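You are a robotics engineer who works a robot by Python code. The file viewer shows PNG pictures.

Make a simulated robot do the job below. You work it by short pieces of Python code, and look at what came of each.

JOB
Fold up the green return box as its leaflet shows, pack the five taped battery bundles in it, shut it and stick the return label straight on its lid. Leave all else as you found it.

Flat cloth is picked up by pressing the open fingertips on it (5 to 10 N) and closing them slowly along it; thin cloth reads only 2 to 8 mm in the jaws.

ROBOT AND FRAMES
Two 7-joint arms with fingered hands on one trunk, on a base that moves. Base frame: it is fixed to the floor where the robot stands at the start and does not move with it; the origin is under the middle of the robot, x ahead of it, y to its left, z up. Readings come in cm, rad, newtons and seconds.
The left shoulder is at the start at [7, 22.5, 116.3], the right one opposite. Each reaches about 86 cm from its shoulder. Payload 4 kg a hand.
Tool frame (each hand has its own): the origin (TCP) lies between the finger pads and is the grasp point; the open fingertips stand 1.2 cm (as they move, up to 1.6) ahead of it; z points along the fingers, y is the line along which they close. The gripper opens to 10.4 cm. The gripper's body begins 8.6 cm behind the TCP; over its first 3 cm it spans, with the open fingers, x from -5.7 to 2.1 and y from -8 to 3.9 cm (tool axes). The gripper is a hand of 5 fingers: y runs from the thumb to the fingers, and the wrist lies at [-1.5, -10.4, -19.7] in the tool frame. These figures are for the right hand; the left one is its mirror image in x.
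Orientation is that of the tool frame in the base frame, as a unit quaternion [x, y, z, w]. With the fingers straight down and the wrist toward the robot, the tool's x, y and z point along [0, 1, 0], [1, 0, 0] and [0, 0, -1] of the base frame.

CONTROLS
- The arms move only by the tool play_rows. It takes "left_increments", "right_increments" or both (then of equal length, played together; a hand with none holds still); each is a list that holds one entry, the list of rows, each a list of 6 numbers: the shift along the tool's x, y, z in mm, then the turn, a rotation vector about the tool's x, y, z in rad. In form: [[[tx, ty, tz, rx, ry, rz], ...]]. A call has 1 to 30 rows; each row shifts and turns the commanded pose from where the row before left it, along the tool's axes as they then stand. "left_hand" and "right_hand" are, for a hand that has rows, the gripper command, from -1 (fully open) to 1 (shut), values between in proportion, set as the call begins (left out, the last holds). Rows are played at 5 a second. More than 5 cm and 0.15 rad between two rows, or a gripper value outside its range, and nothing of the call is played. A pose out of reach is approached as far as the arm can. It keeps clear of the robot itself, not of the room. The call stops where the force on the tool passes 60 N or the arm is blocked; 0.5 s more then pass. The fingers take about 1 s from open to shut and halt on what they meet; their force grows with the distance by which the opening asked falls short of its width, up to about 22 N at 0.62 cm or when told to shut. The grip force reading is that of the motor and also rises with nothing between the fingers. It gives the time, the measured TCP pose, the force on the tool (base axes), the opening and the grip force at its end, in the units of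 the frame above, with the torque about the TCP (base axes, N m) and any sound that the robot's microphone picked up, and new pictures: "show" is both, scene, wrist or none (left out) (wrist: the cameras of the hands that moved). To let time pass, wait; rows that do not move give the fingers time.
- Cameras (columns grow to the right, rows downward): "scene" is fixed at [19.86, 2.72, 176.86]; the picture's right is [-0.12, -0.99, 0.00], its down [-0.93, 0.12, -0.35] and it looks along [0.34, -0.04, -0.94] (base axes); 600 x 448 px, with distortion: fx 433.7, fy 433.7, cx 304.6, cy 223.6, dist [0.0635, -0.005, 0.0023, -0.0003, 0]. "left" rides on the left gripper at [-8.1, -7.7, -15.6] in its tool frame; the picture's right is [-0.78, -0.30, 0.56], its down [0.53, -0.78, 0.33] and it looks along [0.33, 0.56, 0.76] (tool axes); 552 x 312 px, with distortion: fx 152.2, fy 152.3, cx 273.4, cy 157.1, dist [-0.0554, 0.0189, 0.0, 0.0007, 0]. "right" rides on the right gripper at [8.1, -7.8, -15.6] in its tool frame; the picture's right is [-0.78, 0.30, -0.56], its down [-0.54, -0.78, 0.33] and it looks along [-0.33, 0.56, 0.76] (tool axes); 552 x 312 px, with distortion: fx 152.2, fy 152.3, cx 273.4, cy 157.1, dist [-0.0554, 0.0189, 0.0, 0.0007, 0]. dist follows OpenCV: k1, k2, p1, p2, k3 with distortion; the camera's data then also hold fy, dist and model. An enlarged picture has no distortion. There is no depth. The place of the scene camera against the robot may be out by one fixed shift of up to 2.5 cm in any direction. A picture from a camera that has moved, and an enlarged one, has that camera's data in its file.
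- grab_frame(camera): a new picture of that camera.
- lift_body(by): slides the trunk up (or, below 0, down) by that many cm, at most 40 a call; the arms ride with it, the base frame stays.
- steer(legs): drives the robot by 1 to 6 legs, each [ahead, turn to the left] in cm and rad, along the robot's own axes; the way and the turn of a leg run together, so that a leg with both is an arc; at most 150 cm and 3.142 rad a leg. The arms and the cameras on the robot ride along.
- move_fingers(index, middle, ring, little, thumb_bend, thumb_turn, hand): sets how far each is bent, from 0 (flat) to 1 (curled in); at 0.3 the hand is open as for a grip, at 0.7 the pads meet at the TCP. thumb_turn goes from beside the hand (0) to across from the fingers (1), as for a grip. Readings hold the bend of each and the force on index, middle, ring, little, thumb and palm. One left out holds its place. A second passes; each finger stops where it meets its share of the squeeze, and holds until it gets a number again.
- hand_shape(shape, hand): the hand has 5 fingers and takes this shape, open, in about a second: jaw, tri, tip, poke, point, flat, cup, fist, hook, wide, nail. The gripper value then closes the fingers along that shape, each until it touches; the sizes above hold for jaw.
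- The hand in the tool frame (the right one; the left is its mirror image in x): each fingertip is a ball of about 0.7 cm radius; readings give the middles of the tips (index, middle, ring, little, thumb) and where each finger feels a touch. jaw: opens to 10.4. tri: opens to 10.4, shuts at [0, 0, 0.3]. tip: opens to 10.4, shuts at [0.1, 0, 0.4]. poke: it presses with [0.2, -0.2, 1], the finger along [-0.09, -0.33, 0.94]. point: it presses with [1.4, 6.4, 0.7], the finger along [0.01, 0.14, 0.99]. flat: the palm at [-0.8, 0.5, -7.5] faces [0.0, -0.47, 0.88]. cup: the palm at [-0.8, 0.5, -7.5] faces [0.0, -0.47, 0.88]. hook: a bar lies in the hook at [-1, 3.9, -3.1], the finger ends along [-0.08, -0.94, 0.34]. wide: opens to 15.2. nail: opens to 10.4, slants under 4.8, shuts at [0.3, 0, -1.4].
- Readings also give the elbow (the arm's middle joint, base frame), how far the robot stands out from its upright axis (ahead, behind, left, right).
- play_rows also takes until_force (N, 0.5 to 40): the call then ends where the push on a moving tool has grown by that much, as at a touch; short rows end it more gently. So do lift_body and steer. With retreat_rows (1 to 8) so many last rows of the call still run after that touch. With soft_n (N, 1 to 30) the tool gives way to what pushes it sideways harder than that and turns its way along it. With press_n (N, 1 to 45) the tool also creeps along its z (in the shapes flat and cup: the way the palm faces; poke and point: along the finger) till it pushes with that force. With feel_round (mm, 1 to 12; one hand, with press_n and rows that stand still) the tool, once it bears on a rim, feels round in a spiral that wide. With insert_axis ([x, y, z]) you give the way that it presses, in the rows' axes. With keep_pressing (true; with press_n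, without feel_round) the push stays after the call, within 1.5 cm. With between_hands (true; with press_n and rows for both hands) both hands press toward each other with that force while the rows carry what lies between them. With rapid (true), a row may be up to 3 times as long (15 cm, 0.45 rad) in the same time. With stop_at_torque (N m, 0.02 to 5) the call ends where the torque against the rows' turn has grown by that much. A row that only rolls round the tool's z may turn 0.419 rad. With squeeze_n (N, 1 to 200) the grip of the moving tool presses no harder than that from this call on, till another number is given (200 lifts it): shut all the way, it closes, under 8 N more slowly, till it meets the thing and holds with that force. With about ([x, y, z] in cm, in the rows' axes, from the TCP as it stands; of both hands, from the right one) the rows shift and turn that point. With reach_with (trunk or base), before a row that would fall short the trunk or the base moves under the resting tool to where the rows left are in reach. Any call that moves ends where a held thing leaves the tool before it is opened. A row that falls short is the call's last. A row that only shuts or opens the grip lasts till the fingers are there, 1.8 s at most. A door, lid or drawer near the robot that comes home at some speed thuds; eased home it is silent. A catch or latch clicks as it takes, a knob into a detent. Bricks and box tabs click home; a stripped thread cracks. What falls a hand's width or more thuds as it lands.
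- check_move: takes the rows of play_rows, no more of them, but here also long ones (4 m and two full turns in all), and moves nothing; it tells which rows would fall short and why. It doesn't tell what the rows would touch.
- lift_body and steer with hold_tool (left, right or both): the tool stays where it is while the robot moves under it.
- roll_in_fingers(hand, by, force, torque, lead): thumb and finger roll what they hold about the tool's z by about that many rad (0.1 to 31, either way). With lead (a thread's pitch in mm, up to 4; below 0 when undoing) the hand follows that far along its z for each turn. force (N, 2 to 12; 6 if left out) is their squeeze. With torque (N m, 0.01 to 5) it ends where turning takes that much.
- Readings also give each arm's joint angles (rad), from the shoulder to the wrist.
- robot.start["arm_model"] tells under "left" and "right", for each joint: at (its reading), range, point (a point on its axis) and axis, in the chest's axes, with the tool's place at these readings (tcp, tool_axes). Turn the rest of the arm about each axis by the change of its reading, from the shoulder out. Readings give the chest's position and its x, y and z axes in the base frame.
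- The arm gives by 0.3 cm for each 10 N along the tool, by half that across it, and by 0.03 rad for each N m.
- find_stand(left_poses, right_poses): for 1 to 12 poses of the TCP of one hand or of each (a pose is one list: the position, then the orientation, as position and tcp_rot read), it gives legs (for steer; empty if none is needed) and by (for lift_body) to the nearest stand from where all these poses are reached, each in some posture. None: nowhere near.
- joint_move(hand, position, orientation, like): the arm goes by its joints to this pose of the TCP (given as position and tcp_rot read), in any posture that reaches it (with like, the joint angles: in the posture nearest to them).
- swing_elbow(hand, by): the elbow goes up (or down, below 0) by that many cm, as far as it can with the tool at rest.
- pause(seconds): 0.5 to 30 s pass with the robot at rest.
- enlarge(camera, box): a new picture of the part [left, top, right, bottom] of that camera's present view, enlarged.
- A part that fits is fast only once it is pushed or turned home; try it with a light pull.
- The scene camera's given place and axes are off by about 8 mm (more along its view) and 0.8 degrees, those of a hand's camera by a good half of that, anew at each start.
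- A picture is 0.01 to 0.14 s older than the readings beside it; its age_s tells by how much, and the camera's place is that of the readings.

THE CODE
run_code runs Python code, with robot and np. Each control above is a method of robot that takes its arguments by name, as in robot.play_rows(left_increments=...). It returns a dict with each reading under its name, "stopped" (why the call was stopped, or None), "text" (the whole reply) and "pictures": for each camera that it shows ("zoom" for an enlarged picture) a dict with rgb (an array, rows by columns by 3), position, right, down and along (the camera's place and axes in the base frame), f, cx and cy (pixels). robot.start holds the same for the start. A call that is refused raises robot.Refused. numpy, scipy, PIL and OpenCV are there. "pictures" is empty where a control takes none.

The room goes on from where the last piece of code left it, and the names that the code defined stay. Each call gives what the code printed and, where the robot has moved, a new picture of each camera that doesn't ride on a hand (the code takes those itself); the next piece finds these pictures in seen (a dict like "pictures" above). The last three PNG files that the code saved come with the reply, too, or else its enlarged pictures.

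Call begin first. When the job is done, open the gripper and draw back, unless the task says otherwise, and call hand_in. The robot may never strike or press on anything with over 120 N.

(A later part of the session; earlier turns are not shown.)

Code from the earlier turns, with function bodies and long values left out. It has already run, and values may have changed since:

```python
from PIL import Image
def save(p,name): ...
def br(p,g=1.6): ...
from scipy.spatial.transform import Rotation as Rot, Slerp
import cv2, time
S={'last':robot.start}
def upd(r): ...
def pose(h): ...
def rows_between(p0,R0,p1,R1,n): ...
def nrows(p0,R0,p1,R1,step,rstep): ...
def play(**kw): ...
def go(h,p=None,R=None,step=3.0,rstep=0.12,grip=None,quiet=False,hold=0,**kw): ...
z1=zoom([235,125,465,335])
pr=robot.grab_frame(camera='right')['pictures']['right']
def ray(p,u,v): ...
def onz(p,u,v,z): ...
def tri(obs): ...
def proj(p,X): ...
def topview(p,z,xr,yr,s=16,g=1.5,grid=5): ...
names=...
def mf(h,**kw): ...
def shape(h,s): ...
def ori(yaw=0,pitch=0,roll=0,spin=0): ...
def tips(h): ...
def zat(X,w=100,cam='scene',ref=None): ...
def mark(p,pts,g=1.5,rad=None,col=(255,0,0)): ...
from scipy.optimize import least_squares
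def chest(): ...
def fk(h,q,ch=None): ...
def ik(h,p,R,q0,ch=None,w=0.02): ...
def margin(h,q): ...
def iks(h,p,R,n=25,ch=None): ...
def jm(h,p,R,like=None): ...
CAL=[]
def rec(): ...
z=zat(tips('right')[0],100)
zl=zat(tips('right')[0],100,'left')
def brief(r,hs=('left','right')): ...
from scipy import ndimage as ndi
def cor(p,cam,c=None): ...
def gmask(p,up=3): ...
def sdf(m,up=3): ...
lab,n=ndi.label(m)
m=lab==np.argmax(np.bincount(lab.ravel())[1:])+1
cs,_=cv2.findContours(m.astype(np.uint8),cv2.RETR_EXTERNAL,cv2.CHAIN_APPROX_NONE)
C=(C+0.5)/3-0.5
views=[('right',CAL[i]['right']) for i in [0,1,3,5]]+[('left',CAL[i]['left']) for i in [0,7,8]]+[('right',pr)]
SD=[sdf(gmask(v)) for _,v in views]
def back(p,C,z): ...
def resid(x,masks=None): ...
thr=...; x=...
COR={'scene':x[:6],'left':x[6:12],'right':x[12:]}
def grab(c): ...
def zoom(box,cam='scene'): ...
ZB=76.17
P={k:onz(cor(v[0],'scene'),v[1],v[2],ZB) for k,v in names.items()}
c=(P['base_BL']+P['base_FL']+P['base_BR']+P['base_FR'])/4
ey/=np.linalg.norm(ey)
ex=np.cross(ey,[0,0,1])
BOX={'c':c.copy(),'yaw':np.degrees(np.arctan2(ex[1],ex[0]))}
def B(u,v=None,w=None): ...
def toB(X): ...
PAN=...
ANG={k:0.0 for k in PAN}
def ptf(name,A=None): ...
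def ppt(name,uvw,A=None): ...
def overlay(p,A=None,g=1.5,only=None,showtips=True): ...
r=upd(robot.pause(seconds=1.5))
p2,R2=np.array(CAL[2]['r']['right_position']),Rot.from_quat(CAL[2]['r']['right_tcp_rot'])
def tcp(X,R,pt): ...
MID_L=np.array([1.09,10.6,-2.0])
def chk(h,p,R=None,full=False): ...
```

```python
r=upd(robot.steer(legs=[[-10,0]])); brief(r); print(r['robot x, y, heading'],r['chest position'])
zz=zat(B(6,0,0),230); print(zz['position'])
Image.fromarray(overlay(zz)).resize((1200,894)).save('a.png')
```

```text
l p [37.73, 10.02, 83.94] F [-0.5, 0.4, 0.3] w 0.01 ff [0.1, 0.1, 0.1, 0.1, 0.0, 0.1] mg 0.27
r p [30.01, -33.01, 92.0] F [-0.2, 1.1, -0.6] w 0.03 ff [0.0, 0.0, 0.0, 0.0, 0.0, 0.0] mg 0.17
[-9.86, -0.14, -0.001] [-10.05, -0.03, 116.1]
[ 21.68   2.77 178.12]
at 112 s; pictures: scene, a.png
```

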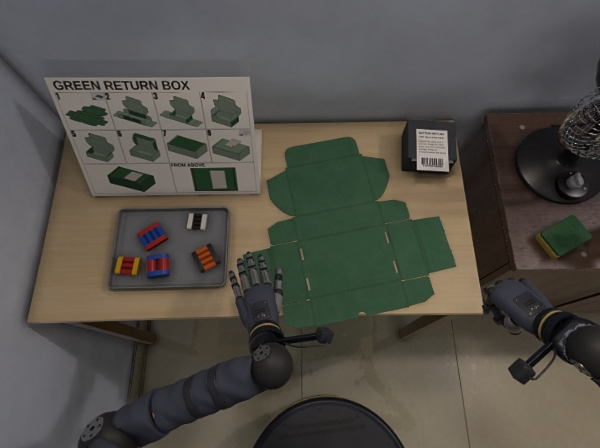

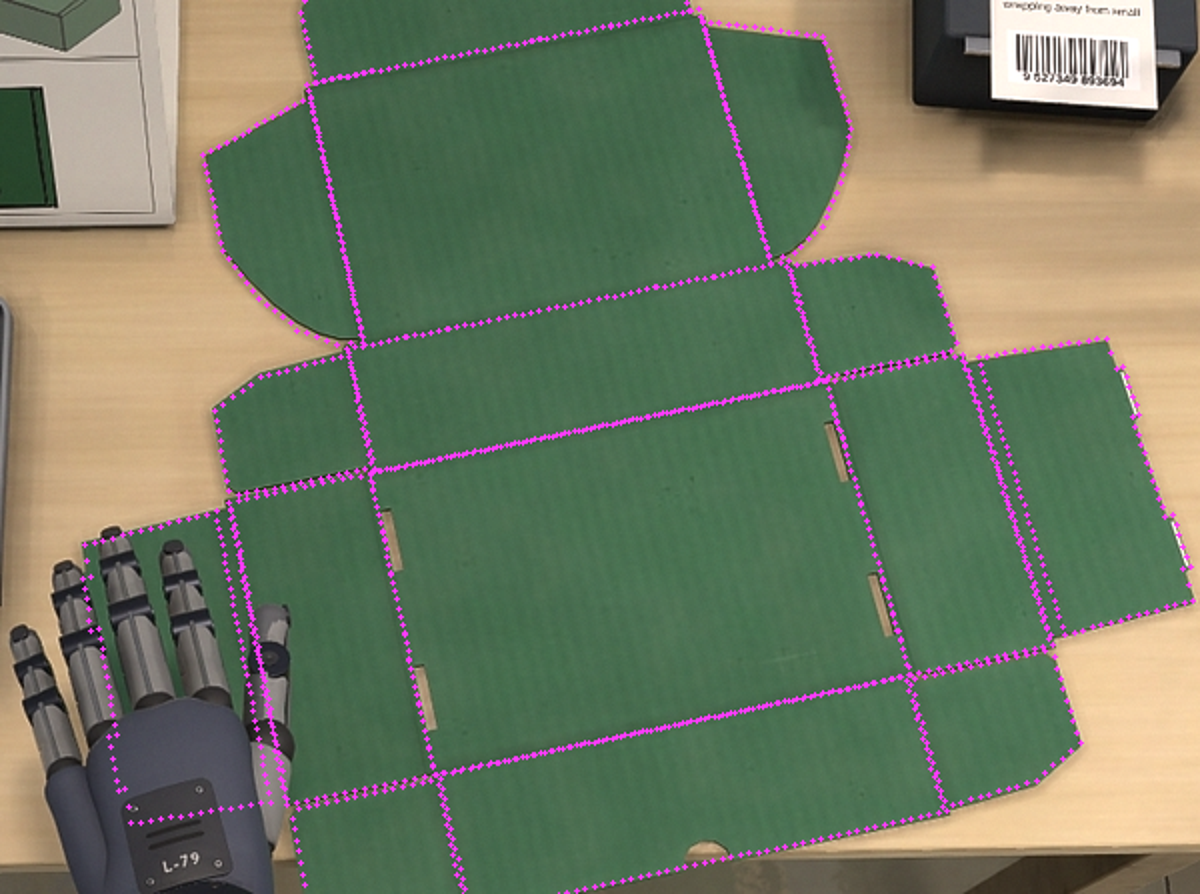

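```python
def bori(yaw=0,pitch=0,roll=0,spin=0): return ori(yaw+BOX['yaw'],pitch,roll,spin)
def still(n=3): return [[[0.0]*6]*n]
r=shape('right','jaw')
r=go('right',B(1.5,-1,5),bori(90,0),grip=-1); print(r['right_joint angles'],r['right_elbow'],toB(tips('right')))
r=go('right',B(1.5,-1,0.5),step=0.3,until_force=2)
r=play(right_increments=still(6),press_n=8,keep_pressing=True); brief(r,('right',)); print(toB(tips('right')))
R=bori(-15,10)
r=go('left',tcp(B(-17,9.5,6),R,MID_L),R); print(r['left_joint angles'],r['left_elbow'])
```

```text
r p [48.7, -10.72, 80.91] F [-1.6, -0.2, 0.1] w 9.6 ff [0.0, 0.0, 0.0, 0.0, 0.1, 0.0] mg 0.54
[0.909, 0.367, -0.763, 1.121, 1.398, -1.468, -1.216] [22.78, -33.0, 98.27] [[ 0.8   4.43  4.41]
 [ 2.54  5.02  4.37]
 [ 4.09  4.98  4.77]
 [ 5.79  4.48  6.51]
 [ 1.51 -6.76  4.64]]
r p [48.61, -10.92, 77.48] F [-0.1, -0.4, 0.5] w 9.6 ff [0.0, 1.1, 0.1, 0.0, 0.0, 0.0] mg 0.59
STOP stopped in row 15 (right hand): the force on the tool changed by as much as was asked; the commanded pose now 
  right_touch [None, [-0.75, 6.22, 1.15], None, None, None]
r p [48.73, -10.92, 77.41] F [-1.3, -2.1, 7.8] w 9.59 ff [0.0, 7.6, 0.1, 0.1, 0.0, 0.0] mg 0.60
  left_mean force [0.06, -0.05, -0.18]
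  right_mean force [-1.03, -1.06, 5.6]
  right_still pressing with 8
  right_touch [None, [-0.75, 6.11, 1.08], None, None, None]
[[ 0.83  4.43  0.95]
 [ 2.57  4.82  0.97]
 [ 4.11  4.77  1.38]
 [ 5.71  4.47  3.24]
 [ 1.5  -7.14  0.97]]
l p [21.03, -0.27, 78.82] F [0.3, -0.2, 0.4] w 0.01 ff [0.1, 0.1, 0.1, 0.1, 0.1, 0.0] mg 0.21
  left hand out of reach, approached as far as the arm can row 8 (row 8: the arm would meet the robot's body; short by 2.2 cm and 0.035 rad)
  right_still pressing with 8
  right_touch [None, [-0.7, 6.19, 1.11], None, None, None]
[0.475, 0.379, -1.548, 2.306, -0.339, -1.801, 1.342] [11.25, 32.88, 88.51]
at 124 s; pictures: scene
```

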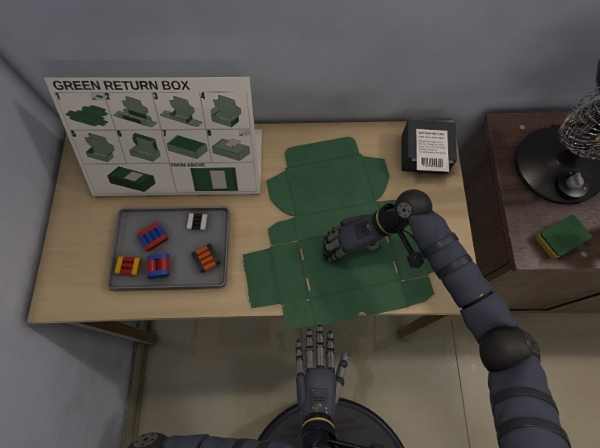

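```python
def press(h,n,rx=0,ry=0,k=5,**kw):
    rows=[[0,0,0,rx/2,ry/2,0]]*2+[[0.0]*6]*k
    r=play(**{h+'_increments':[rows]},press_n=n,keep_pressing=True,**kw); print(h,r[h+'_position'],r[h+'_contact_force'],r[h+'_finger forces'],r['stopped']); return r
# pitch up = rotation about tool x by negative angle?
print((bori(90,0).inv()*bori(90,2)).as_rotvec())
r=press('right',8,rx=-0.02)
for yaw,pit in [(-15,10),(-25,10),(-25,0),(-35,5)]:
    R=bori(yaw,pit); print(yaw,pit,chk('left',tcp(B(-15.5,9.5,-1.5),R,MID_L),R)[:200])
```

```text
[-0.03  0.   -0.  ]
right [48.67, -10.84, 77.22] [-0.8, -3.2, 8.1] [0.0, 6.7, 0.0, 0.0, 2.3, 0.1] None
-15 10 every row is in reach
-25 10 every row is in reach
-25 0 every row is in reach
-35 5 every row is in reach
at 129 s; pictures: scene
```

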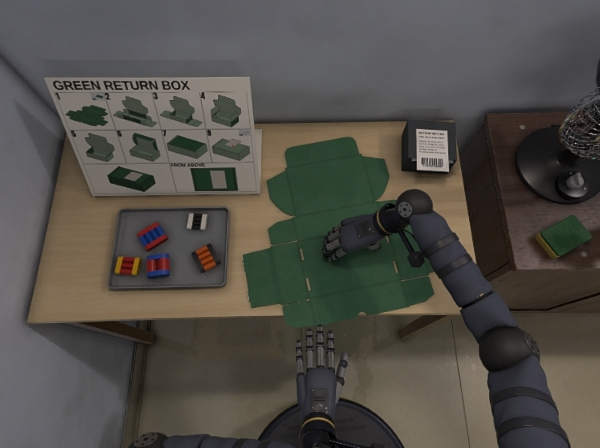

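```python
def path(h,poses,step=1.0,rstep=0.1,hold=0,grip=None,quiet=False,**kw):
    p0,R0=pose(h); rows=[]
    for p,R in poses:
        p=np.array(p,float); R=R0 if R is None else R
        rows+=rows_between(p0,R0,p,R,nrows(p0,R0,p,R,step,rstep)); p0,R0=p,R
    rows+=[[0.0]*6]*hold
    for i in range(0,len(rows),30):
        a={h+'_increments':[rows[i:i+30]]}
        if grip is not None: a[h+'_hand']=grip
        r=play(**a,**kw)
        if r['stopped'] or any('out of reach' in k for k in r): break
    if not quiet: brief(r,(h,))
    return r
def brief(r,hs=('left','right')):
    for h in hs:
        print(h[0],'pB',toB(r[h+'_position']),'F',r.get(h+'_mean force',r[h+'_contact_force']),'w',r[h+'_grip_width'],'ff',r[h+'_finger forces'],'mg %.2f'%margin(h,np.array(r[h+'_joint angles'])).min(), r.get(h+'_touch',''))
    if r['stopped']: print('STOP',r['stopped'][:110])
    for k in r:
        if k not in robot.start and not any(s in k for s in ['stopped in','joints allow','_touch','mean force','still pressing']): print(' ',k,r[k])
R=bori(-15,10)
r=path('left',[(tcp(B(-16,9.8,-1.5),R,MID_L),R)],step=1.5)
r=path('left',[(tcp(B(-12.9,9.8,-1.5),R,MID_L),R)],step=0.5,until_force=4)
def front_tip(a,rad=5.4,off=0.9,v=9.8):
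    a=np.radians(a); return B(-7.25-rad*np.cos(a)-off*np.sin(a),v,rad*np.sin(a)-off*np.cos(a))
for a in [8,20,32,45]:
    r=path('left',[(tcp(front_tip(a),R,MID_L),R)],step=0.5,hold=2)
zz=zat(B(-3,0,0),200); A=dict(ANG,front=45); Image.fromarray(overlay(zz,A)).resize((1200,894)).save('a.png')
```

```text
l pB [-26.    11.34  -5.13] F [-0.6, 0.4, 0.0] w 0.01 ff [0.0, 0.0, 0.0, 0.2, 0.0, 0.0] mg 0.42 
l pB [-22.84  11.32  -5.31] F [0.2, -0.4, -0.3] w 0.01 ff [0.0, 0.1, 0.2, 0.0, 0.0, 0.0] mg 0.45 [None, None, [3.28, 9.57, -3.74], None, None]
l pB [-22.74  11.57  -4.05] F [-1.81, -0.31, -2.4] w 0.01 ff [0.0, 3.1, 0.0, 0.0, 0.0, 0.0] mg 0.42 [None, [1.2, 9.98, -3.5], None, None, None]
l pB [-22.83  11.27  -2.93] F [-2.72, 0.92, -2.69] w 0.01 ff [0.0, 3.6, 0.0, 0.0, 0.1, 0.0] mg 0.39 [None, [1.1, 10.24, -3.45], None, None, None]
l pB [-22.21  11.43  -1.67] F [-3.77, 1.24, -2.82] w 0.01 ff [0.1, 3.9, 0.0, 0.0, 0.0, 0.1] mg 0.36 [None, [1.21, 10.05, -3.3], None, None, None]
l pB [-21.7   11.27  -0.64] F [-4.03, 1.4, -2.76] w 0.01 ff [0.0, 4.9, 0.1, 0.0, 0.0, 0.1] mg 0.34 [None, [1.17, 10.08, -3.43], None, None, None]
at 142 s; pictures: scene, a.png
```

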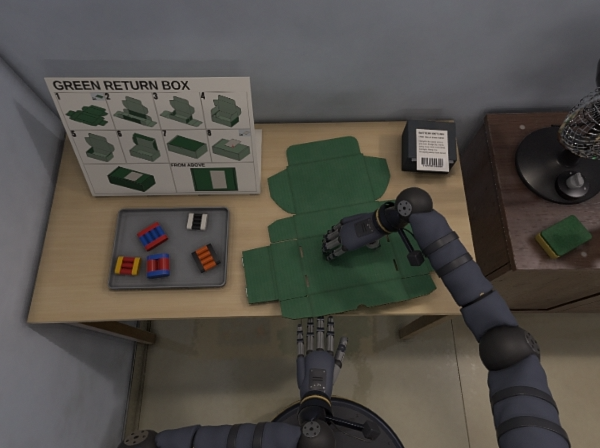

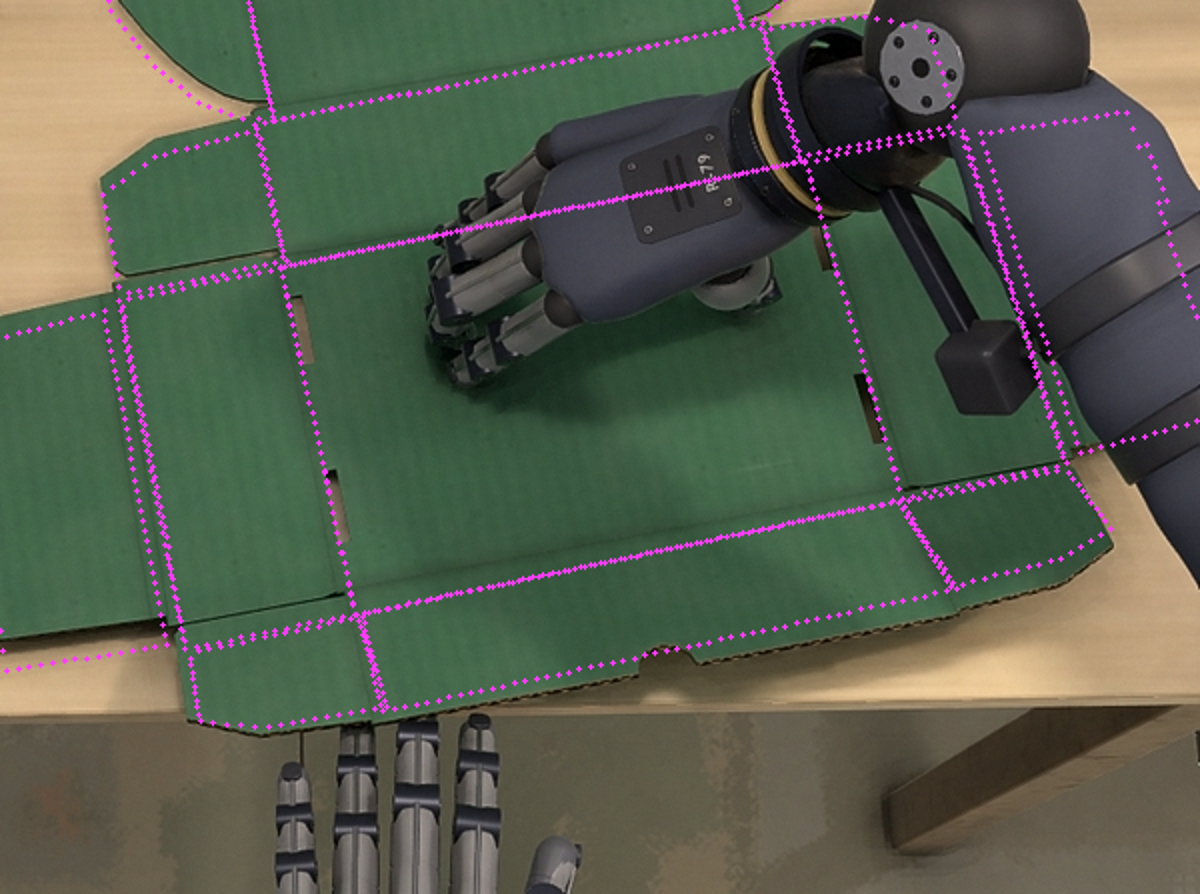

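```python
def hv(cam,X=None,w=330,g=1.5,A=None,ov=False):
    p=grab(cam) if X is None else zat(X,w,cam)
    im=overlay(p,A,g) if ov else br(p,g)
    return im
def stack(ims,cols=2,name='b.png',scale=1):
    H=max(i.shape[0] for i in ims);W=max(i.shape[1] for i in ims)
    ims=[np.pad(i,((0,H-i.shape[0]),(0,W-i.shape[1]),(0,0))) for i in ims]
    while len(ims)%cols: ims.append(np.zeros_like(ims[0]))
    im=np.vstack([np.hstack(ims[i:i+cols]) for i in range(0,len(ims),cols)])
    if scale!=1: im=cv2.resize(im,None,fx=scale,fy=scale,interpolation=cv2.INTER_CUBIC)
    Image.fromarray(im).save(name)
stack([hv('left'),hv('right'),hv('left',B(-10,8,1),200),hv('right',B(-6,0,1),300)],name='a.png',scale=1.3)
print(S['last']['left_fingertips'],toB(tips('left')),toB(tips('right')),S['last']['right_contact_force'],S['last']['right_finger forces'])
```

```text
[[-1.18, 9.59, -2.5], [1.08, 10.7, -1.98], [3.15, 9.29, -1.76], [5.5, 7.65, -3.68], [-4.16, 5.56, -4.68]] [[-13.32   7.81   3.53]
 [-11.59   9.69   3.21]
 [-12.36  12.03   2.74]
 [-13.64  14.81   4.34]
 [-18.3    6.06   4.96]] [[ 0.82  4.85  1.51]
 [ 2.58  4.83  1.45]
 [ 4.13  4.84  1.84]
 [ 5.73  4.52  3.69]
 [ 1.5  -6.75  1.45]] [2.7, -0.1, 7.4] [0.0, 3.8, 0.1, 0.0, 4.5, 0.0]
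at 146 s; pictures: a.png
```

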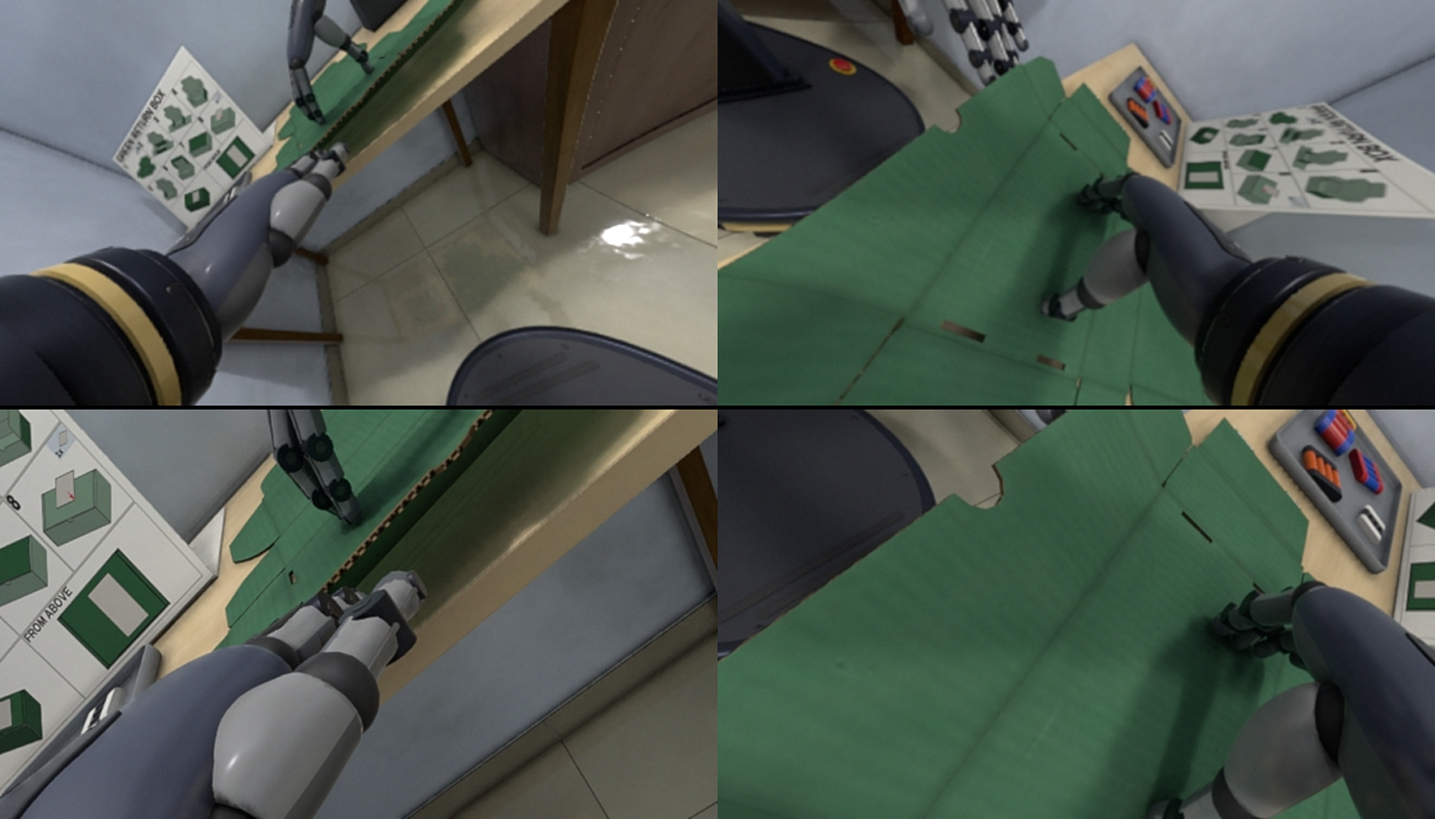

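```python
r=press('right',18,k=8); print(toB(tips('right'))); brief(r)
zz=zat(B(-3,0,0),200); A=dict(ANG,front=45); Image.fromarray(overlay(zz,A)).resize((1200,894)).save('a.png')
```

```text
right [48.79, -10.82, 77.32] [0.8, -2.0, 17.2] [0.1, 10.3, 0.1, 0.0, 6.7, 0.0] None
[[ 0.97  4.78  0.9 ]
 [ 2.61  4.92  1.1 ]
 [ 4.2   4.86  1.35]
 [ 5.8   4.53  3.2 ]
 [ 1.39 -6.75  0.89]]
l pB [-21.78  11.23  -0.6 ] F [-1.08, 0.03, -4.34] w 0.01 ff [0.0, 4.2, 0.0, 0.0, 0.0, 0.0] mg 0.34 [None, [1.52, 10.99, -2.61], None, None, None]
r pB [ 1.53 -1.03  1.15] F [-0.07, -0.93, 14.74] w 9.0 ff [0.1, 10.3, 0.1, 0.0, 6.7, 0.0] mg 0.60 [None, [-0.83, 6.21, 1.07], None, None, [0.45, -6.34, 0.82]]
at 151 s; pictures: scene, a.png
```

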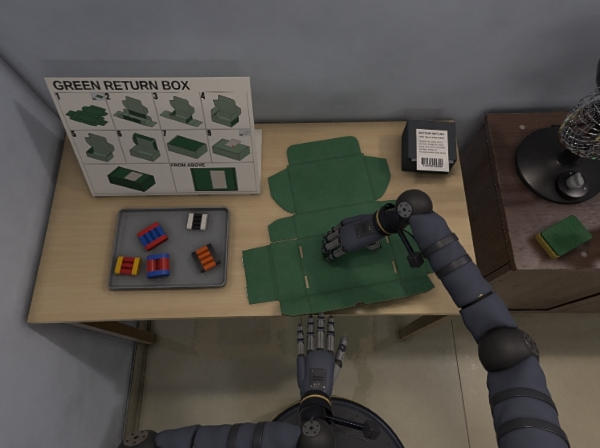

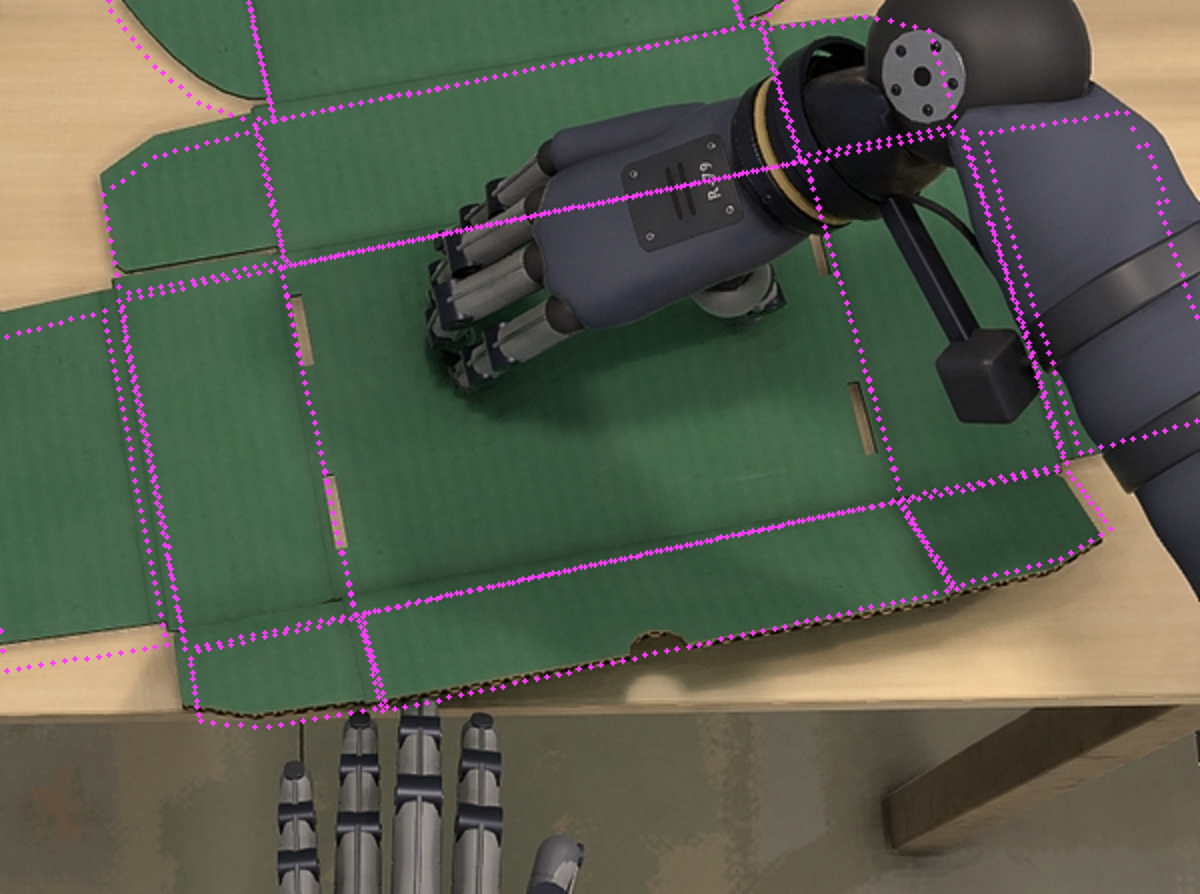

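```python
def fit(obs,free=(),pose_free=True,A=None,verbose=True):
    # obs: (picture, panel, (u,v), (px,py))
    A=dict(ANG if A is None else A); c0=BOX['c'].copy(); y0=BOX['yaw']
    def setx(x):
        if pose_free: BOX['c']=c0+[x[0],x[1],0]; BOX['yaw']=y0+x[2]
        for i,k in enumerate(free): A[k]=x[3+i]
    def f(x):
        setx(x); return np.r_[np.concatenate([proj(p,B(ppt(k,uv,A)))[0]-px for p,k,uv,px in obs]),1e-3*x[:3]]
    s=least_squares(f,np.r_[0,0,0,[A[k] for k in free]]); setx(s.x)
    for k in free: ANG[k]=A[k]
    if verbose: print('box',BOX['c'],round(BOX['yaw'],2),{k:round(A[k],1) for k in free},'res',np.round(s.fun[:-3],1))
def h2(*a): return np.array(a)/2-0.25
fit([(zz,'base',(5.23,10.68),h2(296,295)),(zz,'base',(2.28,10.68),h2(308,365)),(zz,'base',(-2.28,10.68),h2(329,477)),(zz,'base',(-5.23,10.68),h2(341,547)),(zz,'base',(-2.28,-10.68),h2(853,382)),(zz,'base',(-5.23,-10.68),h2(870,455)),(zz,'front',(-13.5,0),h2(660,652))],free=['front'])
R=pose('left')[1]
for a in [50,60,70,80,90]:
    r=path('left',[(tcp(front_tip(a,rad=5.0,v=9.5-(a-50)*0.0),R,MID_L),R)],step=0.5,hold=2)
zz=zat(B(-3,0,0),200); A=dict(ANG,front=90); Image.fromarray(overlay(zz,A)).resize((1200,894)).save('a.png')
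```

```text
box [47.49 -9.75 76.17] 3.61 {'front': np.float64(41.2)} res [ 0.1  0.7  0.4  0.3 -0.1 -0.9  0.5  0.4  0.1  0.1  0.7 -0.9 -1.6  0.1]
l pB [-21.21  10.71  -0.33] F [-3.85, -0.87, -2.17] w 0.01 ff [0.1, 4.3, 0.0, 0.0, 0.0, 0.0] mg 0.35 [None, [1.42, 11.0, -2.61], None, None, None]
l pB [-20.71  10.95   0.03] F [-3.37, -0.68, -2.93] w 0.01 ff [0.0, 4.7, 0.0, 0.1, 0.0, 0.0] mg 0.34 [None, [1.6, 11.26, -1.86], None, None, None]
l pB [-19.97  10.96   0.57] F [-4.01, 0.97, -3.64] w 0.01 ff [0.0, 4.1, 0.0, 0.0, 0.1, 0.0] mg 0.34 [None, [1.5, 11.43, -1.91], None, None, None]
l pB [-19.05  10.74   1.25] F [-4.15, 1.75, -2.79] w 0.01 ff [0.0, 4.4, 0.0, 0.1, 0.0, 0.0] mg 0.35 [None, [1.45, 11.55, -1.85], None, None, None]
l pB [-18.27  10.7    1.35] F [-3.97, 0.73, -2.14] w 0.01 ff [0.1, 4.1, 0.1, 0.1, 0.1, 0.0] mg 0.36 [None, [1.38, 11.57, -2.1], None, None, None]
at 160 s; pictures: scene, a.png
```

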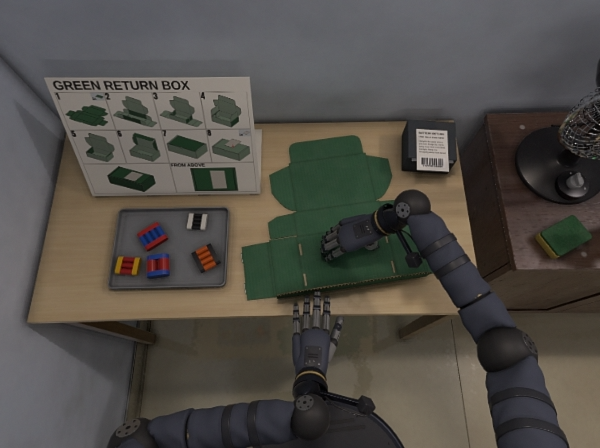

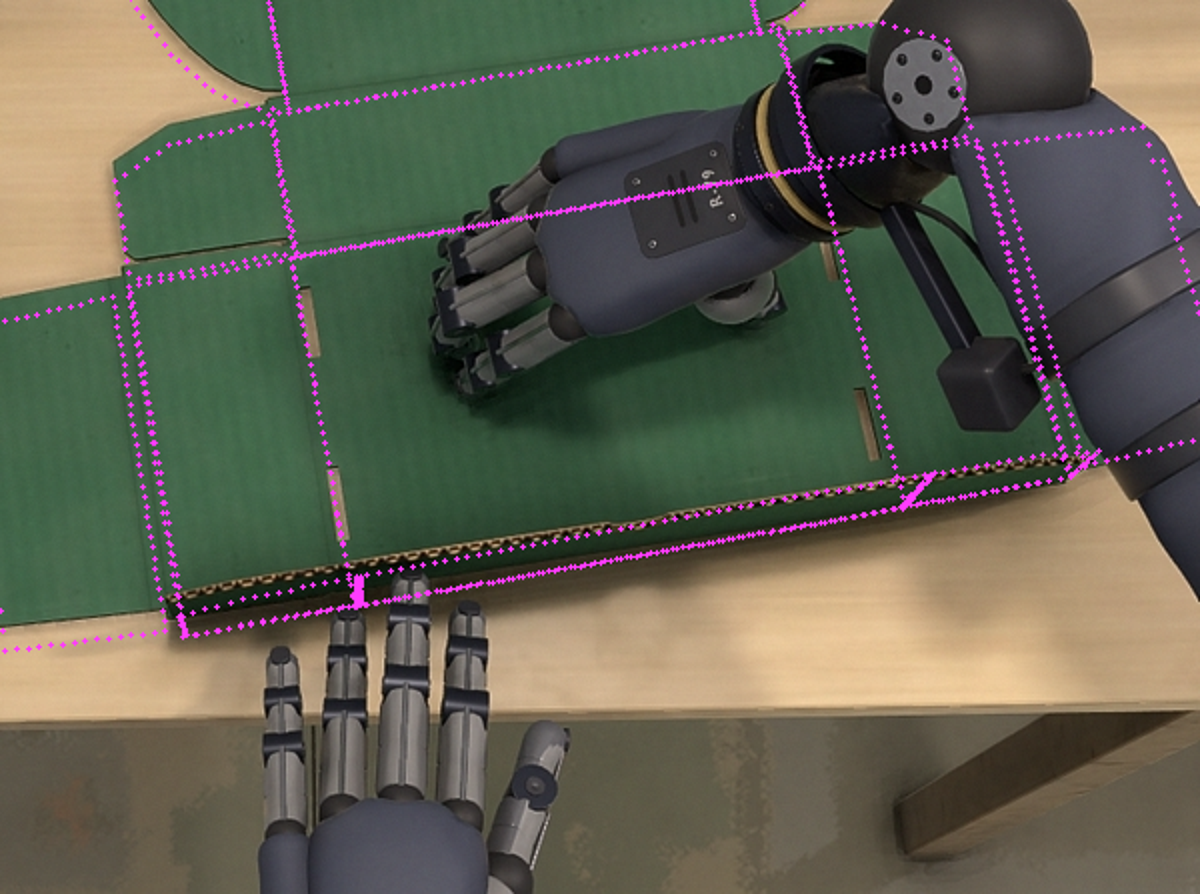

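```python
for a in [83,76,69,60]:
    r=path('left',[(tcp(front_tip(a,rad=5.0,v=9.5),R,MID_L),R)],step=0.5,hold=2)
r=path('left',[(tcp(B(-16,6,4.5),R,MID_L),R)],step=1,hold=2)
zz=zat(B(-3,0,0),200); Image.fromarray(br(zz,1.7)).resize((1200,894)).save('a.png')
```

```text
l pB [-18.59  10.77   1.27] F [-2.3, -1.42, 1.67] w 0.01 ff [0.0, 4.8, 0.0, 0.1, 0.0, 0.0] mg 0.35 [None, [1.48, 11.5, -2.0], None, None, None]
l pB [-19.48  10.98   0.51] F [-1.37, 0.39, 0.15] w 0.01 ff [0.1, 1.6, 0.0, 0.1, 0.0, 0.0] mg 0.35 [None, [1.63, 11.2, -1.67], None, None, None]
l pB [-19.95  10.8    0.65] F [-0.73, -0.14, -0.39] w 0.01 ff [0.0, 0.7, 0.0, 0.1, 0.0, 0.1] mg 0.34 [None, [1.55, 11.26, -1.71], None, None, None]
l pB [-20.65  10.75   0.16] F [0.03, -0.03, -0.22] w 0.01 ff [0.0, 0.0, 0.0, 0.0, 0.1, 0.0] mg 0.35 
l pB [-26.23   7.19   0.74] F [-0.4, 0.21, -0.23] w 0.01 ff [0.0, 0.1, 0.0, 0.0, 0.0, 0.0] mg 0.25
at 171 s; pictures: scene, a.png
```

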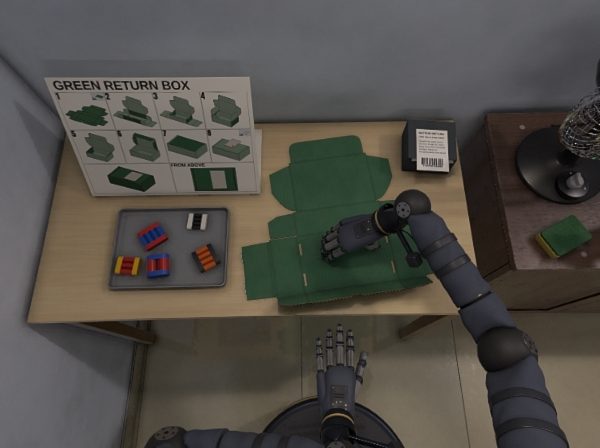

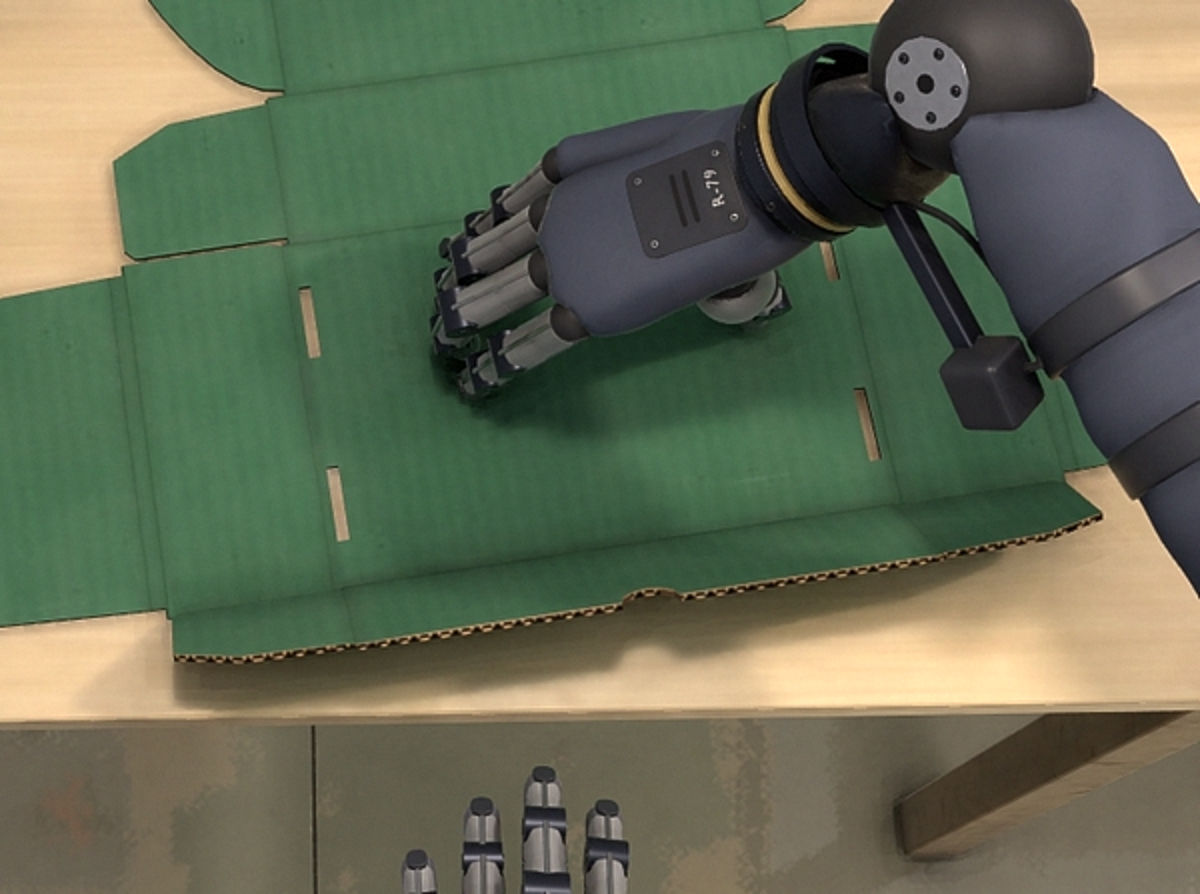

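```python
def slots(p,LB=None,LF=None,RB=None,RF=None,f=h2):
    o=[]
    for d,u0,u1,v in ((LB,5.23,2.28,10.68),(LF,-2.28,-5.23,10.68),(RB,5.23,2.28,-10.68),(RF,-2.28,-5.23,-10.68)):
        if d is not None:
            if d[0] is not None: o.append((p,'base',(u0,v),f(*d[0])))
            if d[1] is not None: o.append((p,'base',(u1,v),f(*d[1])))
    return o
fit(slots(zz,LB=((305,286),(315,358)),LF=((333,466),(344,541)),RF=((859,388),(875,461)))+[(zz,'front',(-13.5,1.1),h2(624,604)),(zz,'front',(-13.5,-1.1),h2(682,597))],free=['front'])
def arc(h,fn,angs,R,pt,**kw):
    return path(h,[(tcp(fn(a),R,pt),R) for a in angs],**kw)
ft=lambda a:front_tip(a,rad=4.8,off=1.05,v=2.8)
r=arc('left',ft,[50,60,70,80,90,100],R,MID_L,step=0.5,hold=1)
r=arc('left',ft,[110],R,MID_L,step=0.5,hold=1)
r=arc('left',ft,[118],R,MID_L,step=0.5,hold=2)
z_a=zat(B(-3,0,0),200)
r=arc('left',ft,[110,100,90,80,70],R,MID_L,step=0.5,hold=1)
zz=zat(B(-3,0,0),200); stack([overlay(z_a,dict(ANG,front=118)),overlay(zz,dict(ANG,front=90))],cols=1,name='a.png',scale=1.6)
```

```text
box [47.82 -9.59 76.17] 2.14 {'front': np.float64(60.9)} res [ 0.3  1.1  0.7 -0.2  0.2  0.6  0.3 -0.6  0.6 -0.2  0.6 -1.  -1.4  0.7
 -1.1 -0.4]
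l pB [-17.55   3.93   1.07] F [-4.5, 0.8, -1.0] w 0.01 ff [0.1, 4.0, 0.0, 0.0, 0.0, 0.0] mg 0.42 [None, [1.46, 11.52, -1.93], None, None, None]
l pB [-16.55   3.91   1.36] F [-3.9, 0.5, 1.1] w 0.01 ff [0.1, 3.9, 0.0, 0.0, 0.0, 0.1] mg 0.43 [None, [1.58, 11.38, -1.8], None, None, None]
l pB [-15.87   3.79   0.8 ] F [-3.91, 0.71, 1.08] w 0.01 ff [0.1, 3.9, 0.0, 0.1, 0.0, 0.1] mg 0.46 [None, [1.56, 11.49, -2.05], None, None, None]
l pB [-20.14   3.88   0.49] F [0.5, -0.1, 0.6] w 0.01 ff [0.0, 0.0, 0.1, 0.0, 0.0, 0.0] mg 0.37
at 184 s; pictures: scene, a.png
```

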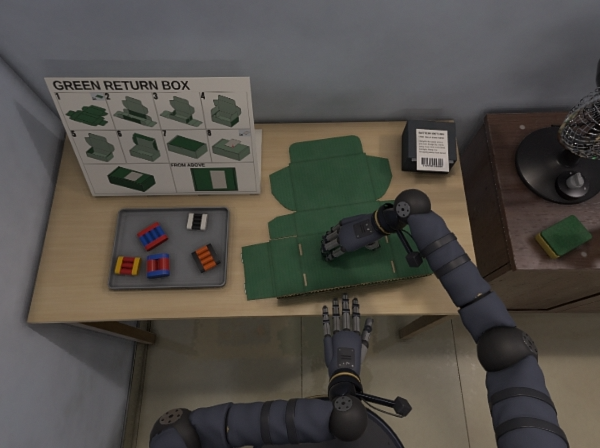

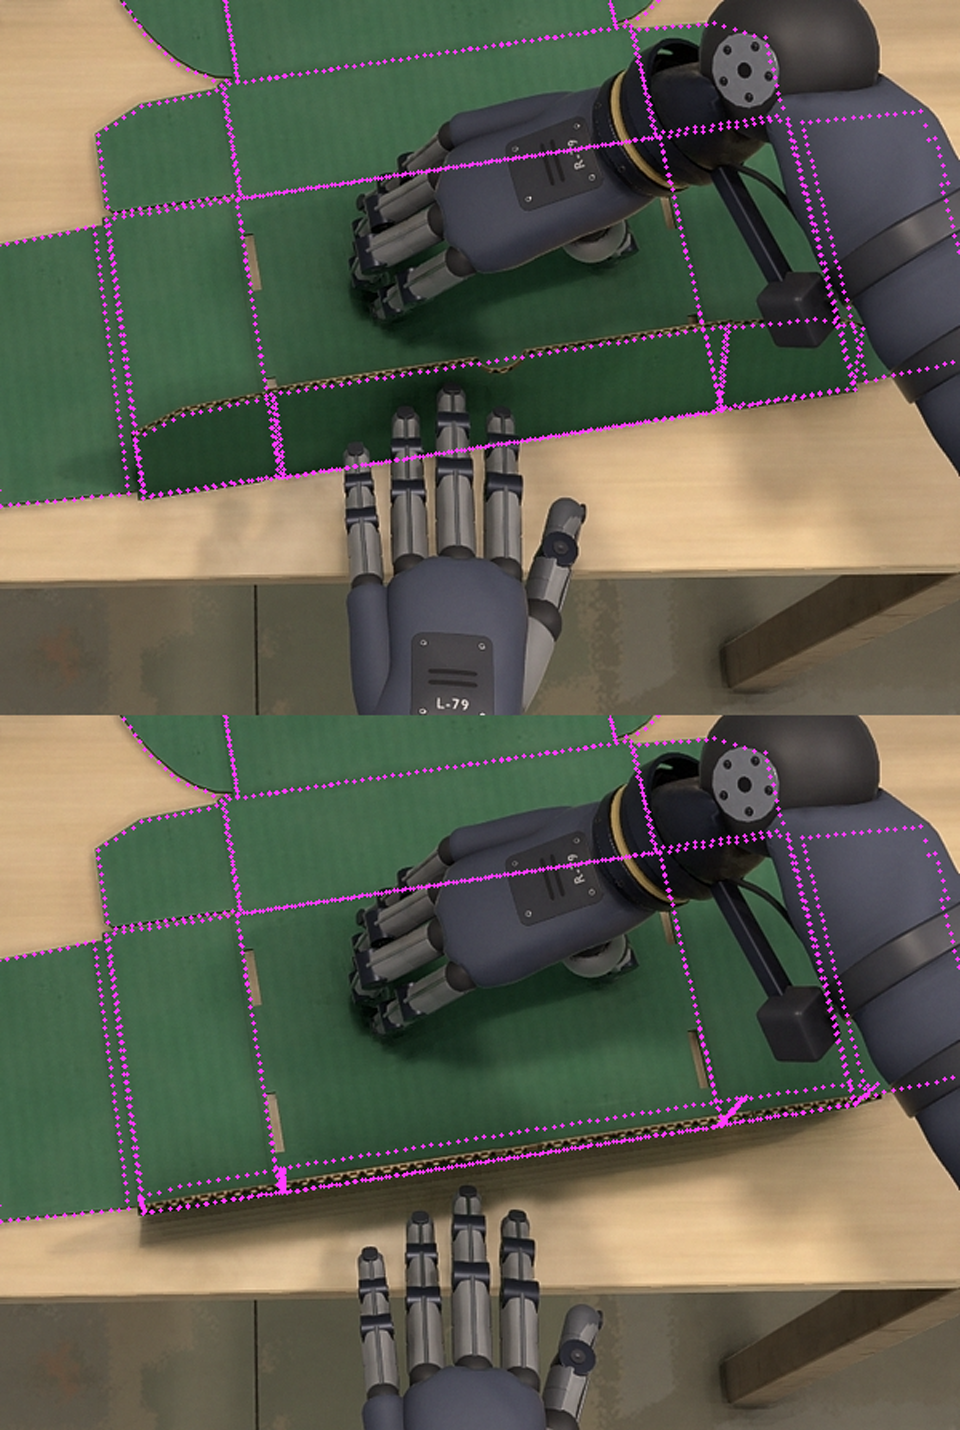

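```python
r=arc('left',ft,[80,90,100,110,120],R,MID_L,step=0.6)
r=arc('left',ft,[126,131],R,MID_L,step=0.4,hold=2)
z_a=zat(B(-3,0,0),200)
r=arc('left',ft,[120,110,100,90,80,70],R,MID_L,step=0.6,hold=1)
zz=zat(B(-3,0,0),200); stack([overlay(z_a,dict(ANG,front=131)),overlay(zz,dict(ANG,front=90))],cols=1,name='a.png',scale=1.6)
```

```text
l pB [-15.86   3.73   0.94] F [-3.3, 0.4, -0.6] w 0.01 ff [0.0, 4.2, 0.0, 0.1, 0.0, 0.1] mg 0.46 [None, [1.46, 11.5, -1.99], None, None, None]
l pB [-15.13   3.72   0.63] F [-4.35, -1.71, 0.05] w 0.01 ff [0.0, 5.6, 0.0, 0.0, 0.0, 0.1] mg 0.48 [None, [1.35, 11.43, -1.98], None, None, None]
l pB [-19.87   3.91   0.37] F [-0.2, 0.1, -0.3] w 0.01 ff [0.1, 0.1, 0.0, 0.1, 0.0, 0.1] mg 0.38
at 195 s; pictures: scene, a.png
```

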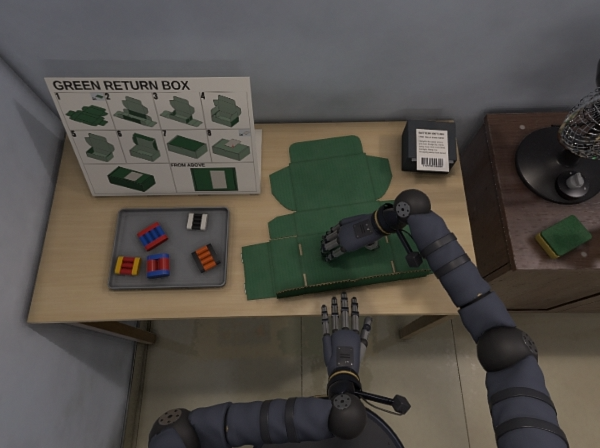

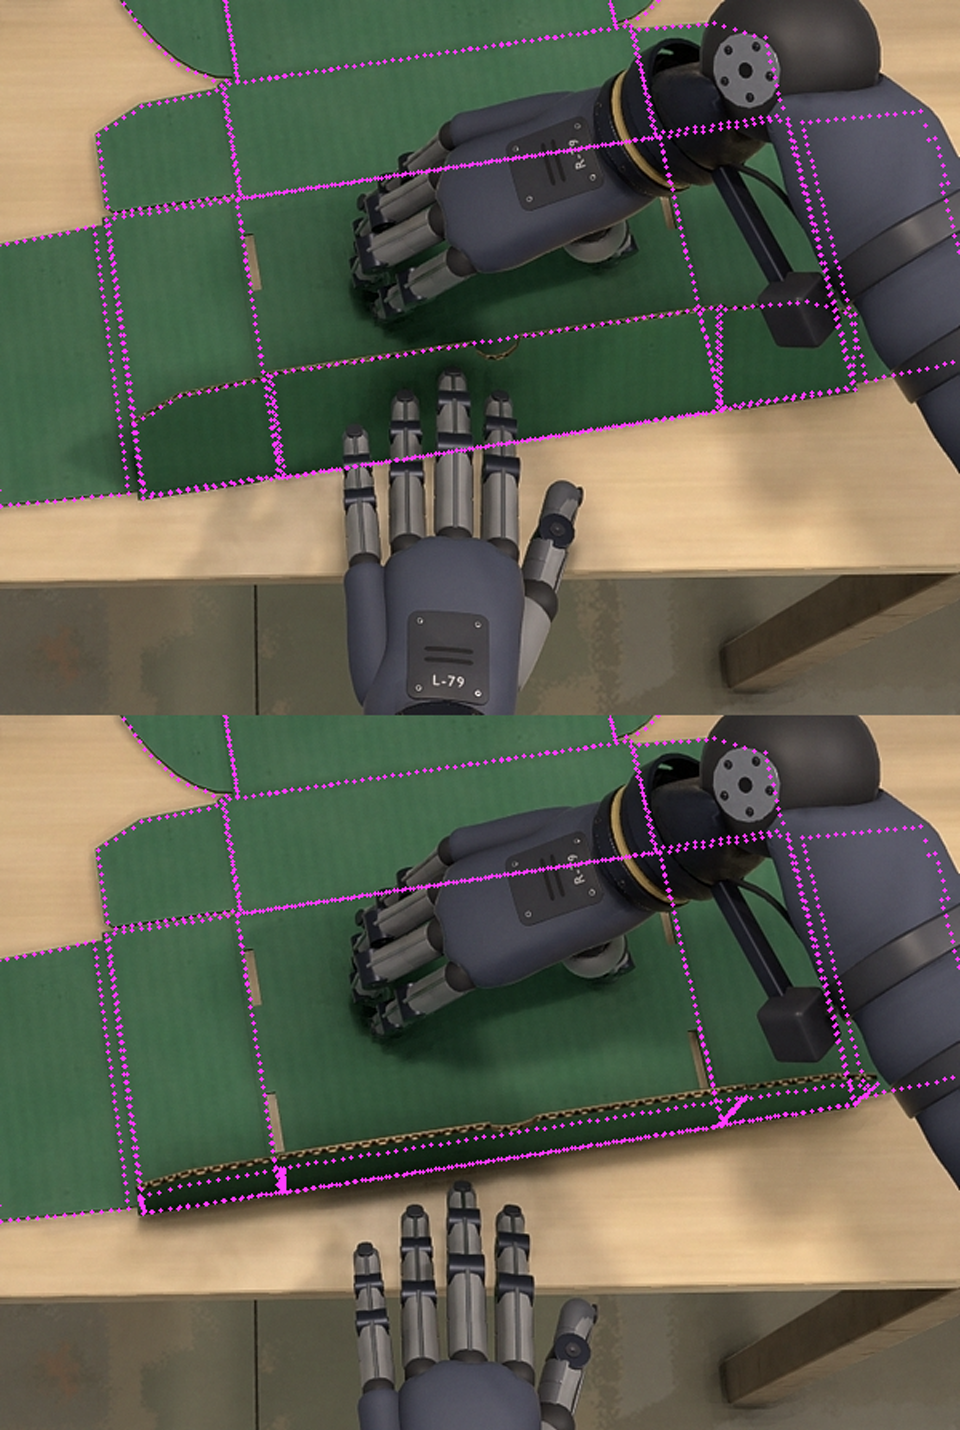

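```python
ANG['front']=94.5
MCP=np.array([[0.95,2.3,-7.2],[-1.1,2.6,-6.8],[-3.0,2.3,-7.2],[-4.9,1.3,-8.2]]);FL=[8.8,9.3,8.9,7.8]
def arcpts(a,b,L,bulge,n=9):
    d=np.linalg.norm(b-a); e=(b-a)/d; nrm=bulge-e*(bulge@e); nrm/=np.linalg.norm(nrm)+1e-9
    if d>=L*0.995: return np.linspace(a,b,n)
    ths=np.linspace(0.01,3.0,300); th=ths[np.argmin(abs(np.sin(ths)/ths-d/L))]; Rr=L/(2*th)
    s=np.linspace(-th,th,n); return (a+b)/2+np.outer(Rr*np.sin(s),e)+np.outer(Rr*(np.cos(s)-np.cos(th)),nrm)
def handmodel(h,T=None):
    T=np.array(S['last'][h+'_fingertips'] if T is None else T,float).copy()
    if h=='left': T[:,0]*=-1
    out=[]
    for i in range(4):
        e=T[i]-MCP[i]; bl=np.array([0,e[2],-e[1]])
        for j,x in enumerate(arcpts(MCP[i],T[i],FL[i],bl)): out.append((*x,1.0 if j<7 else 0.85,i))
    tb=np.array([1.0,-3.6,-9.6]); e=T[4]-tb
    bl=np.array([0.6,-1,0.3])
    for j,x in enumerate(arcpts(tb,T[4],10.8,bl,10)): out.append((*x,[1.8,1.8,1.7,1.5,1.3,1.1,1.1,1.1,0.95,0.85][j],4))
    for s in np.linspace(0,1,6):
        for x in np.linspace(0.6,-4.3,5):
            out.append((x*(1-0.35*s)-0.5*s,1.6-6.2*s,-7.9-3.6*s,1.5+0.5*s,5))
    for s in np.linspace(0,1,5): out.append((-1.5,-5.6-4.8*s,-13.3-6.4*s,3.0+0.6*s,6))
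    for s in np.linspace(0,1,5): out.append((1.5+5.6*s,-7.5,-15.6,0.8,7))
    out.append((8.6,-8.3,-16.3,2.2,7))
    M=np.array(out)
    if h=='left': M[:,0]*=-1
    return M
def drawhand(im,p,h,M=None,ps=None):
    M=handmodel(h) if M is None else M; pp,R=ps or pose(h); X=pp+R.apply(M[:,:3])
    for x,uv,rr in zip(X,proj(p,X),M[:,3]):
        d=(x-p['position'])@p['along']
        if d>3: cv2.circle(im,(int(uv[0]),int(uv[1])),int(rr*p['f']/d),(255,255,0),1)
    return im
R=bori(-15,10)
r=go('left',tcp(B(-13,12,11),R,MID_L),R)
a=zat(B(1,-4,9),200,'left'); b=zat(B(-6,-2,8),260); c_=zat(pose('left')[0]+[0,0,5],200,'right')
stack([br(a),drawhand(br(a),a,'right'),drawhand(drawhand(br(b),b,'right'),b,'left'),drawhand(br(c_),c_,'left')],name='a.png',scale=1.3)
```

```text
l pB [-23.15  13.56   7.08] F [-0.5, 1.3, -0.5] w 0.01 ff [0.0, 0.0, 0.0, 0.0, 0.1, 0.0] mg 0.07
at 200 s; pictures: scene, a.png
```

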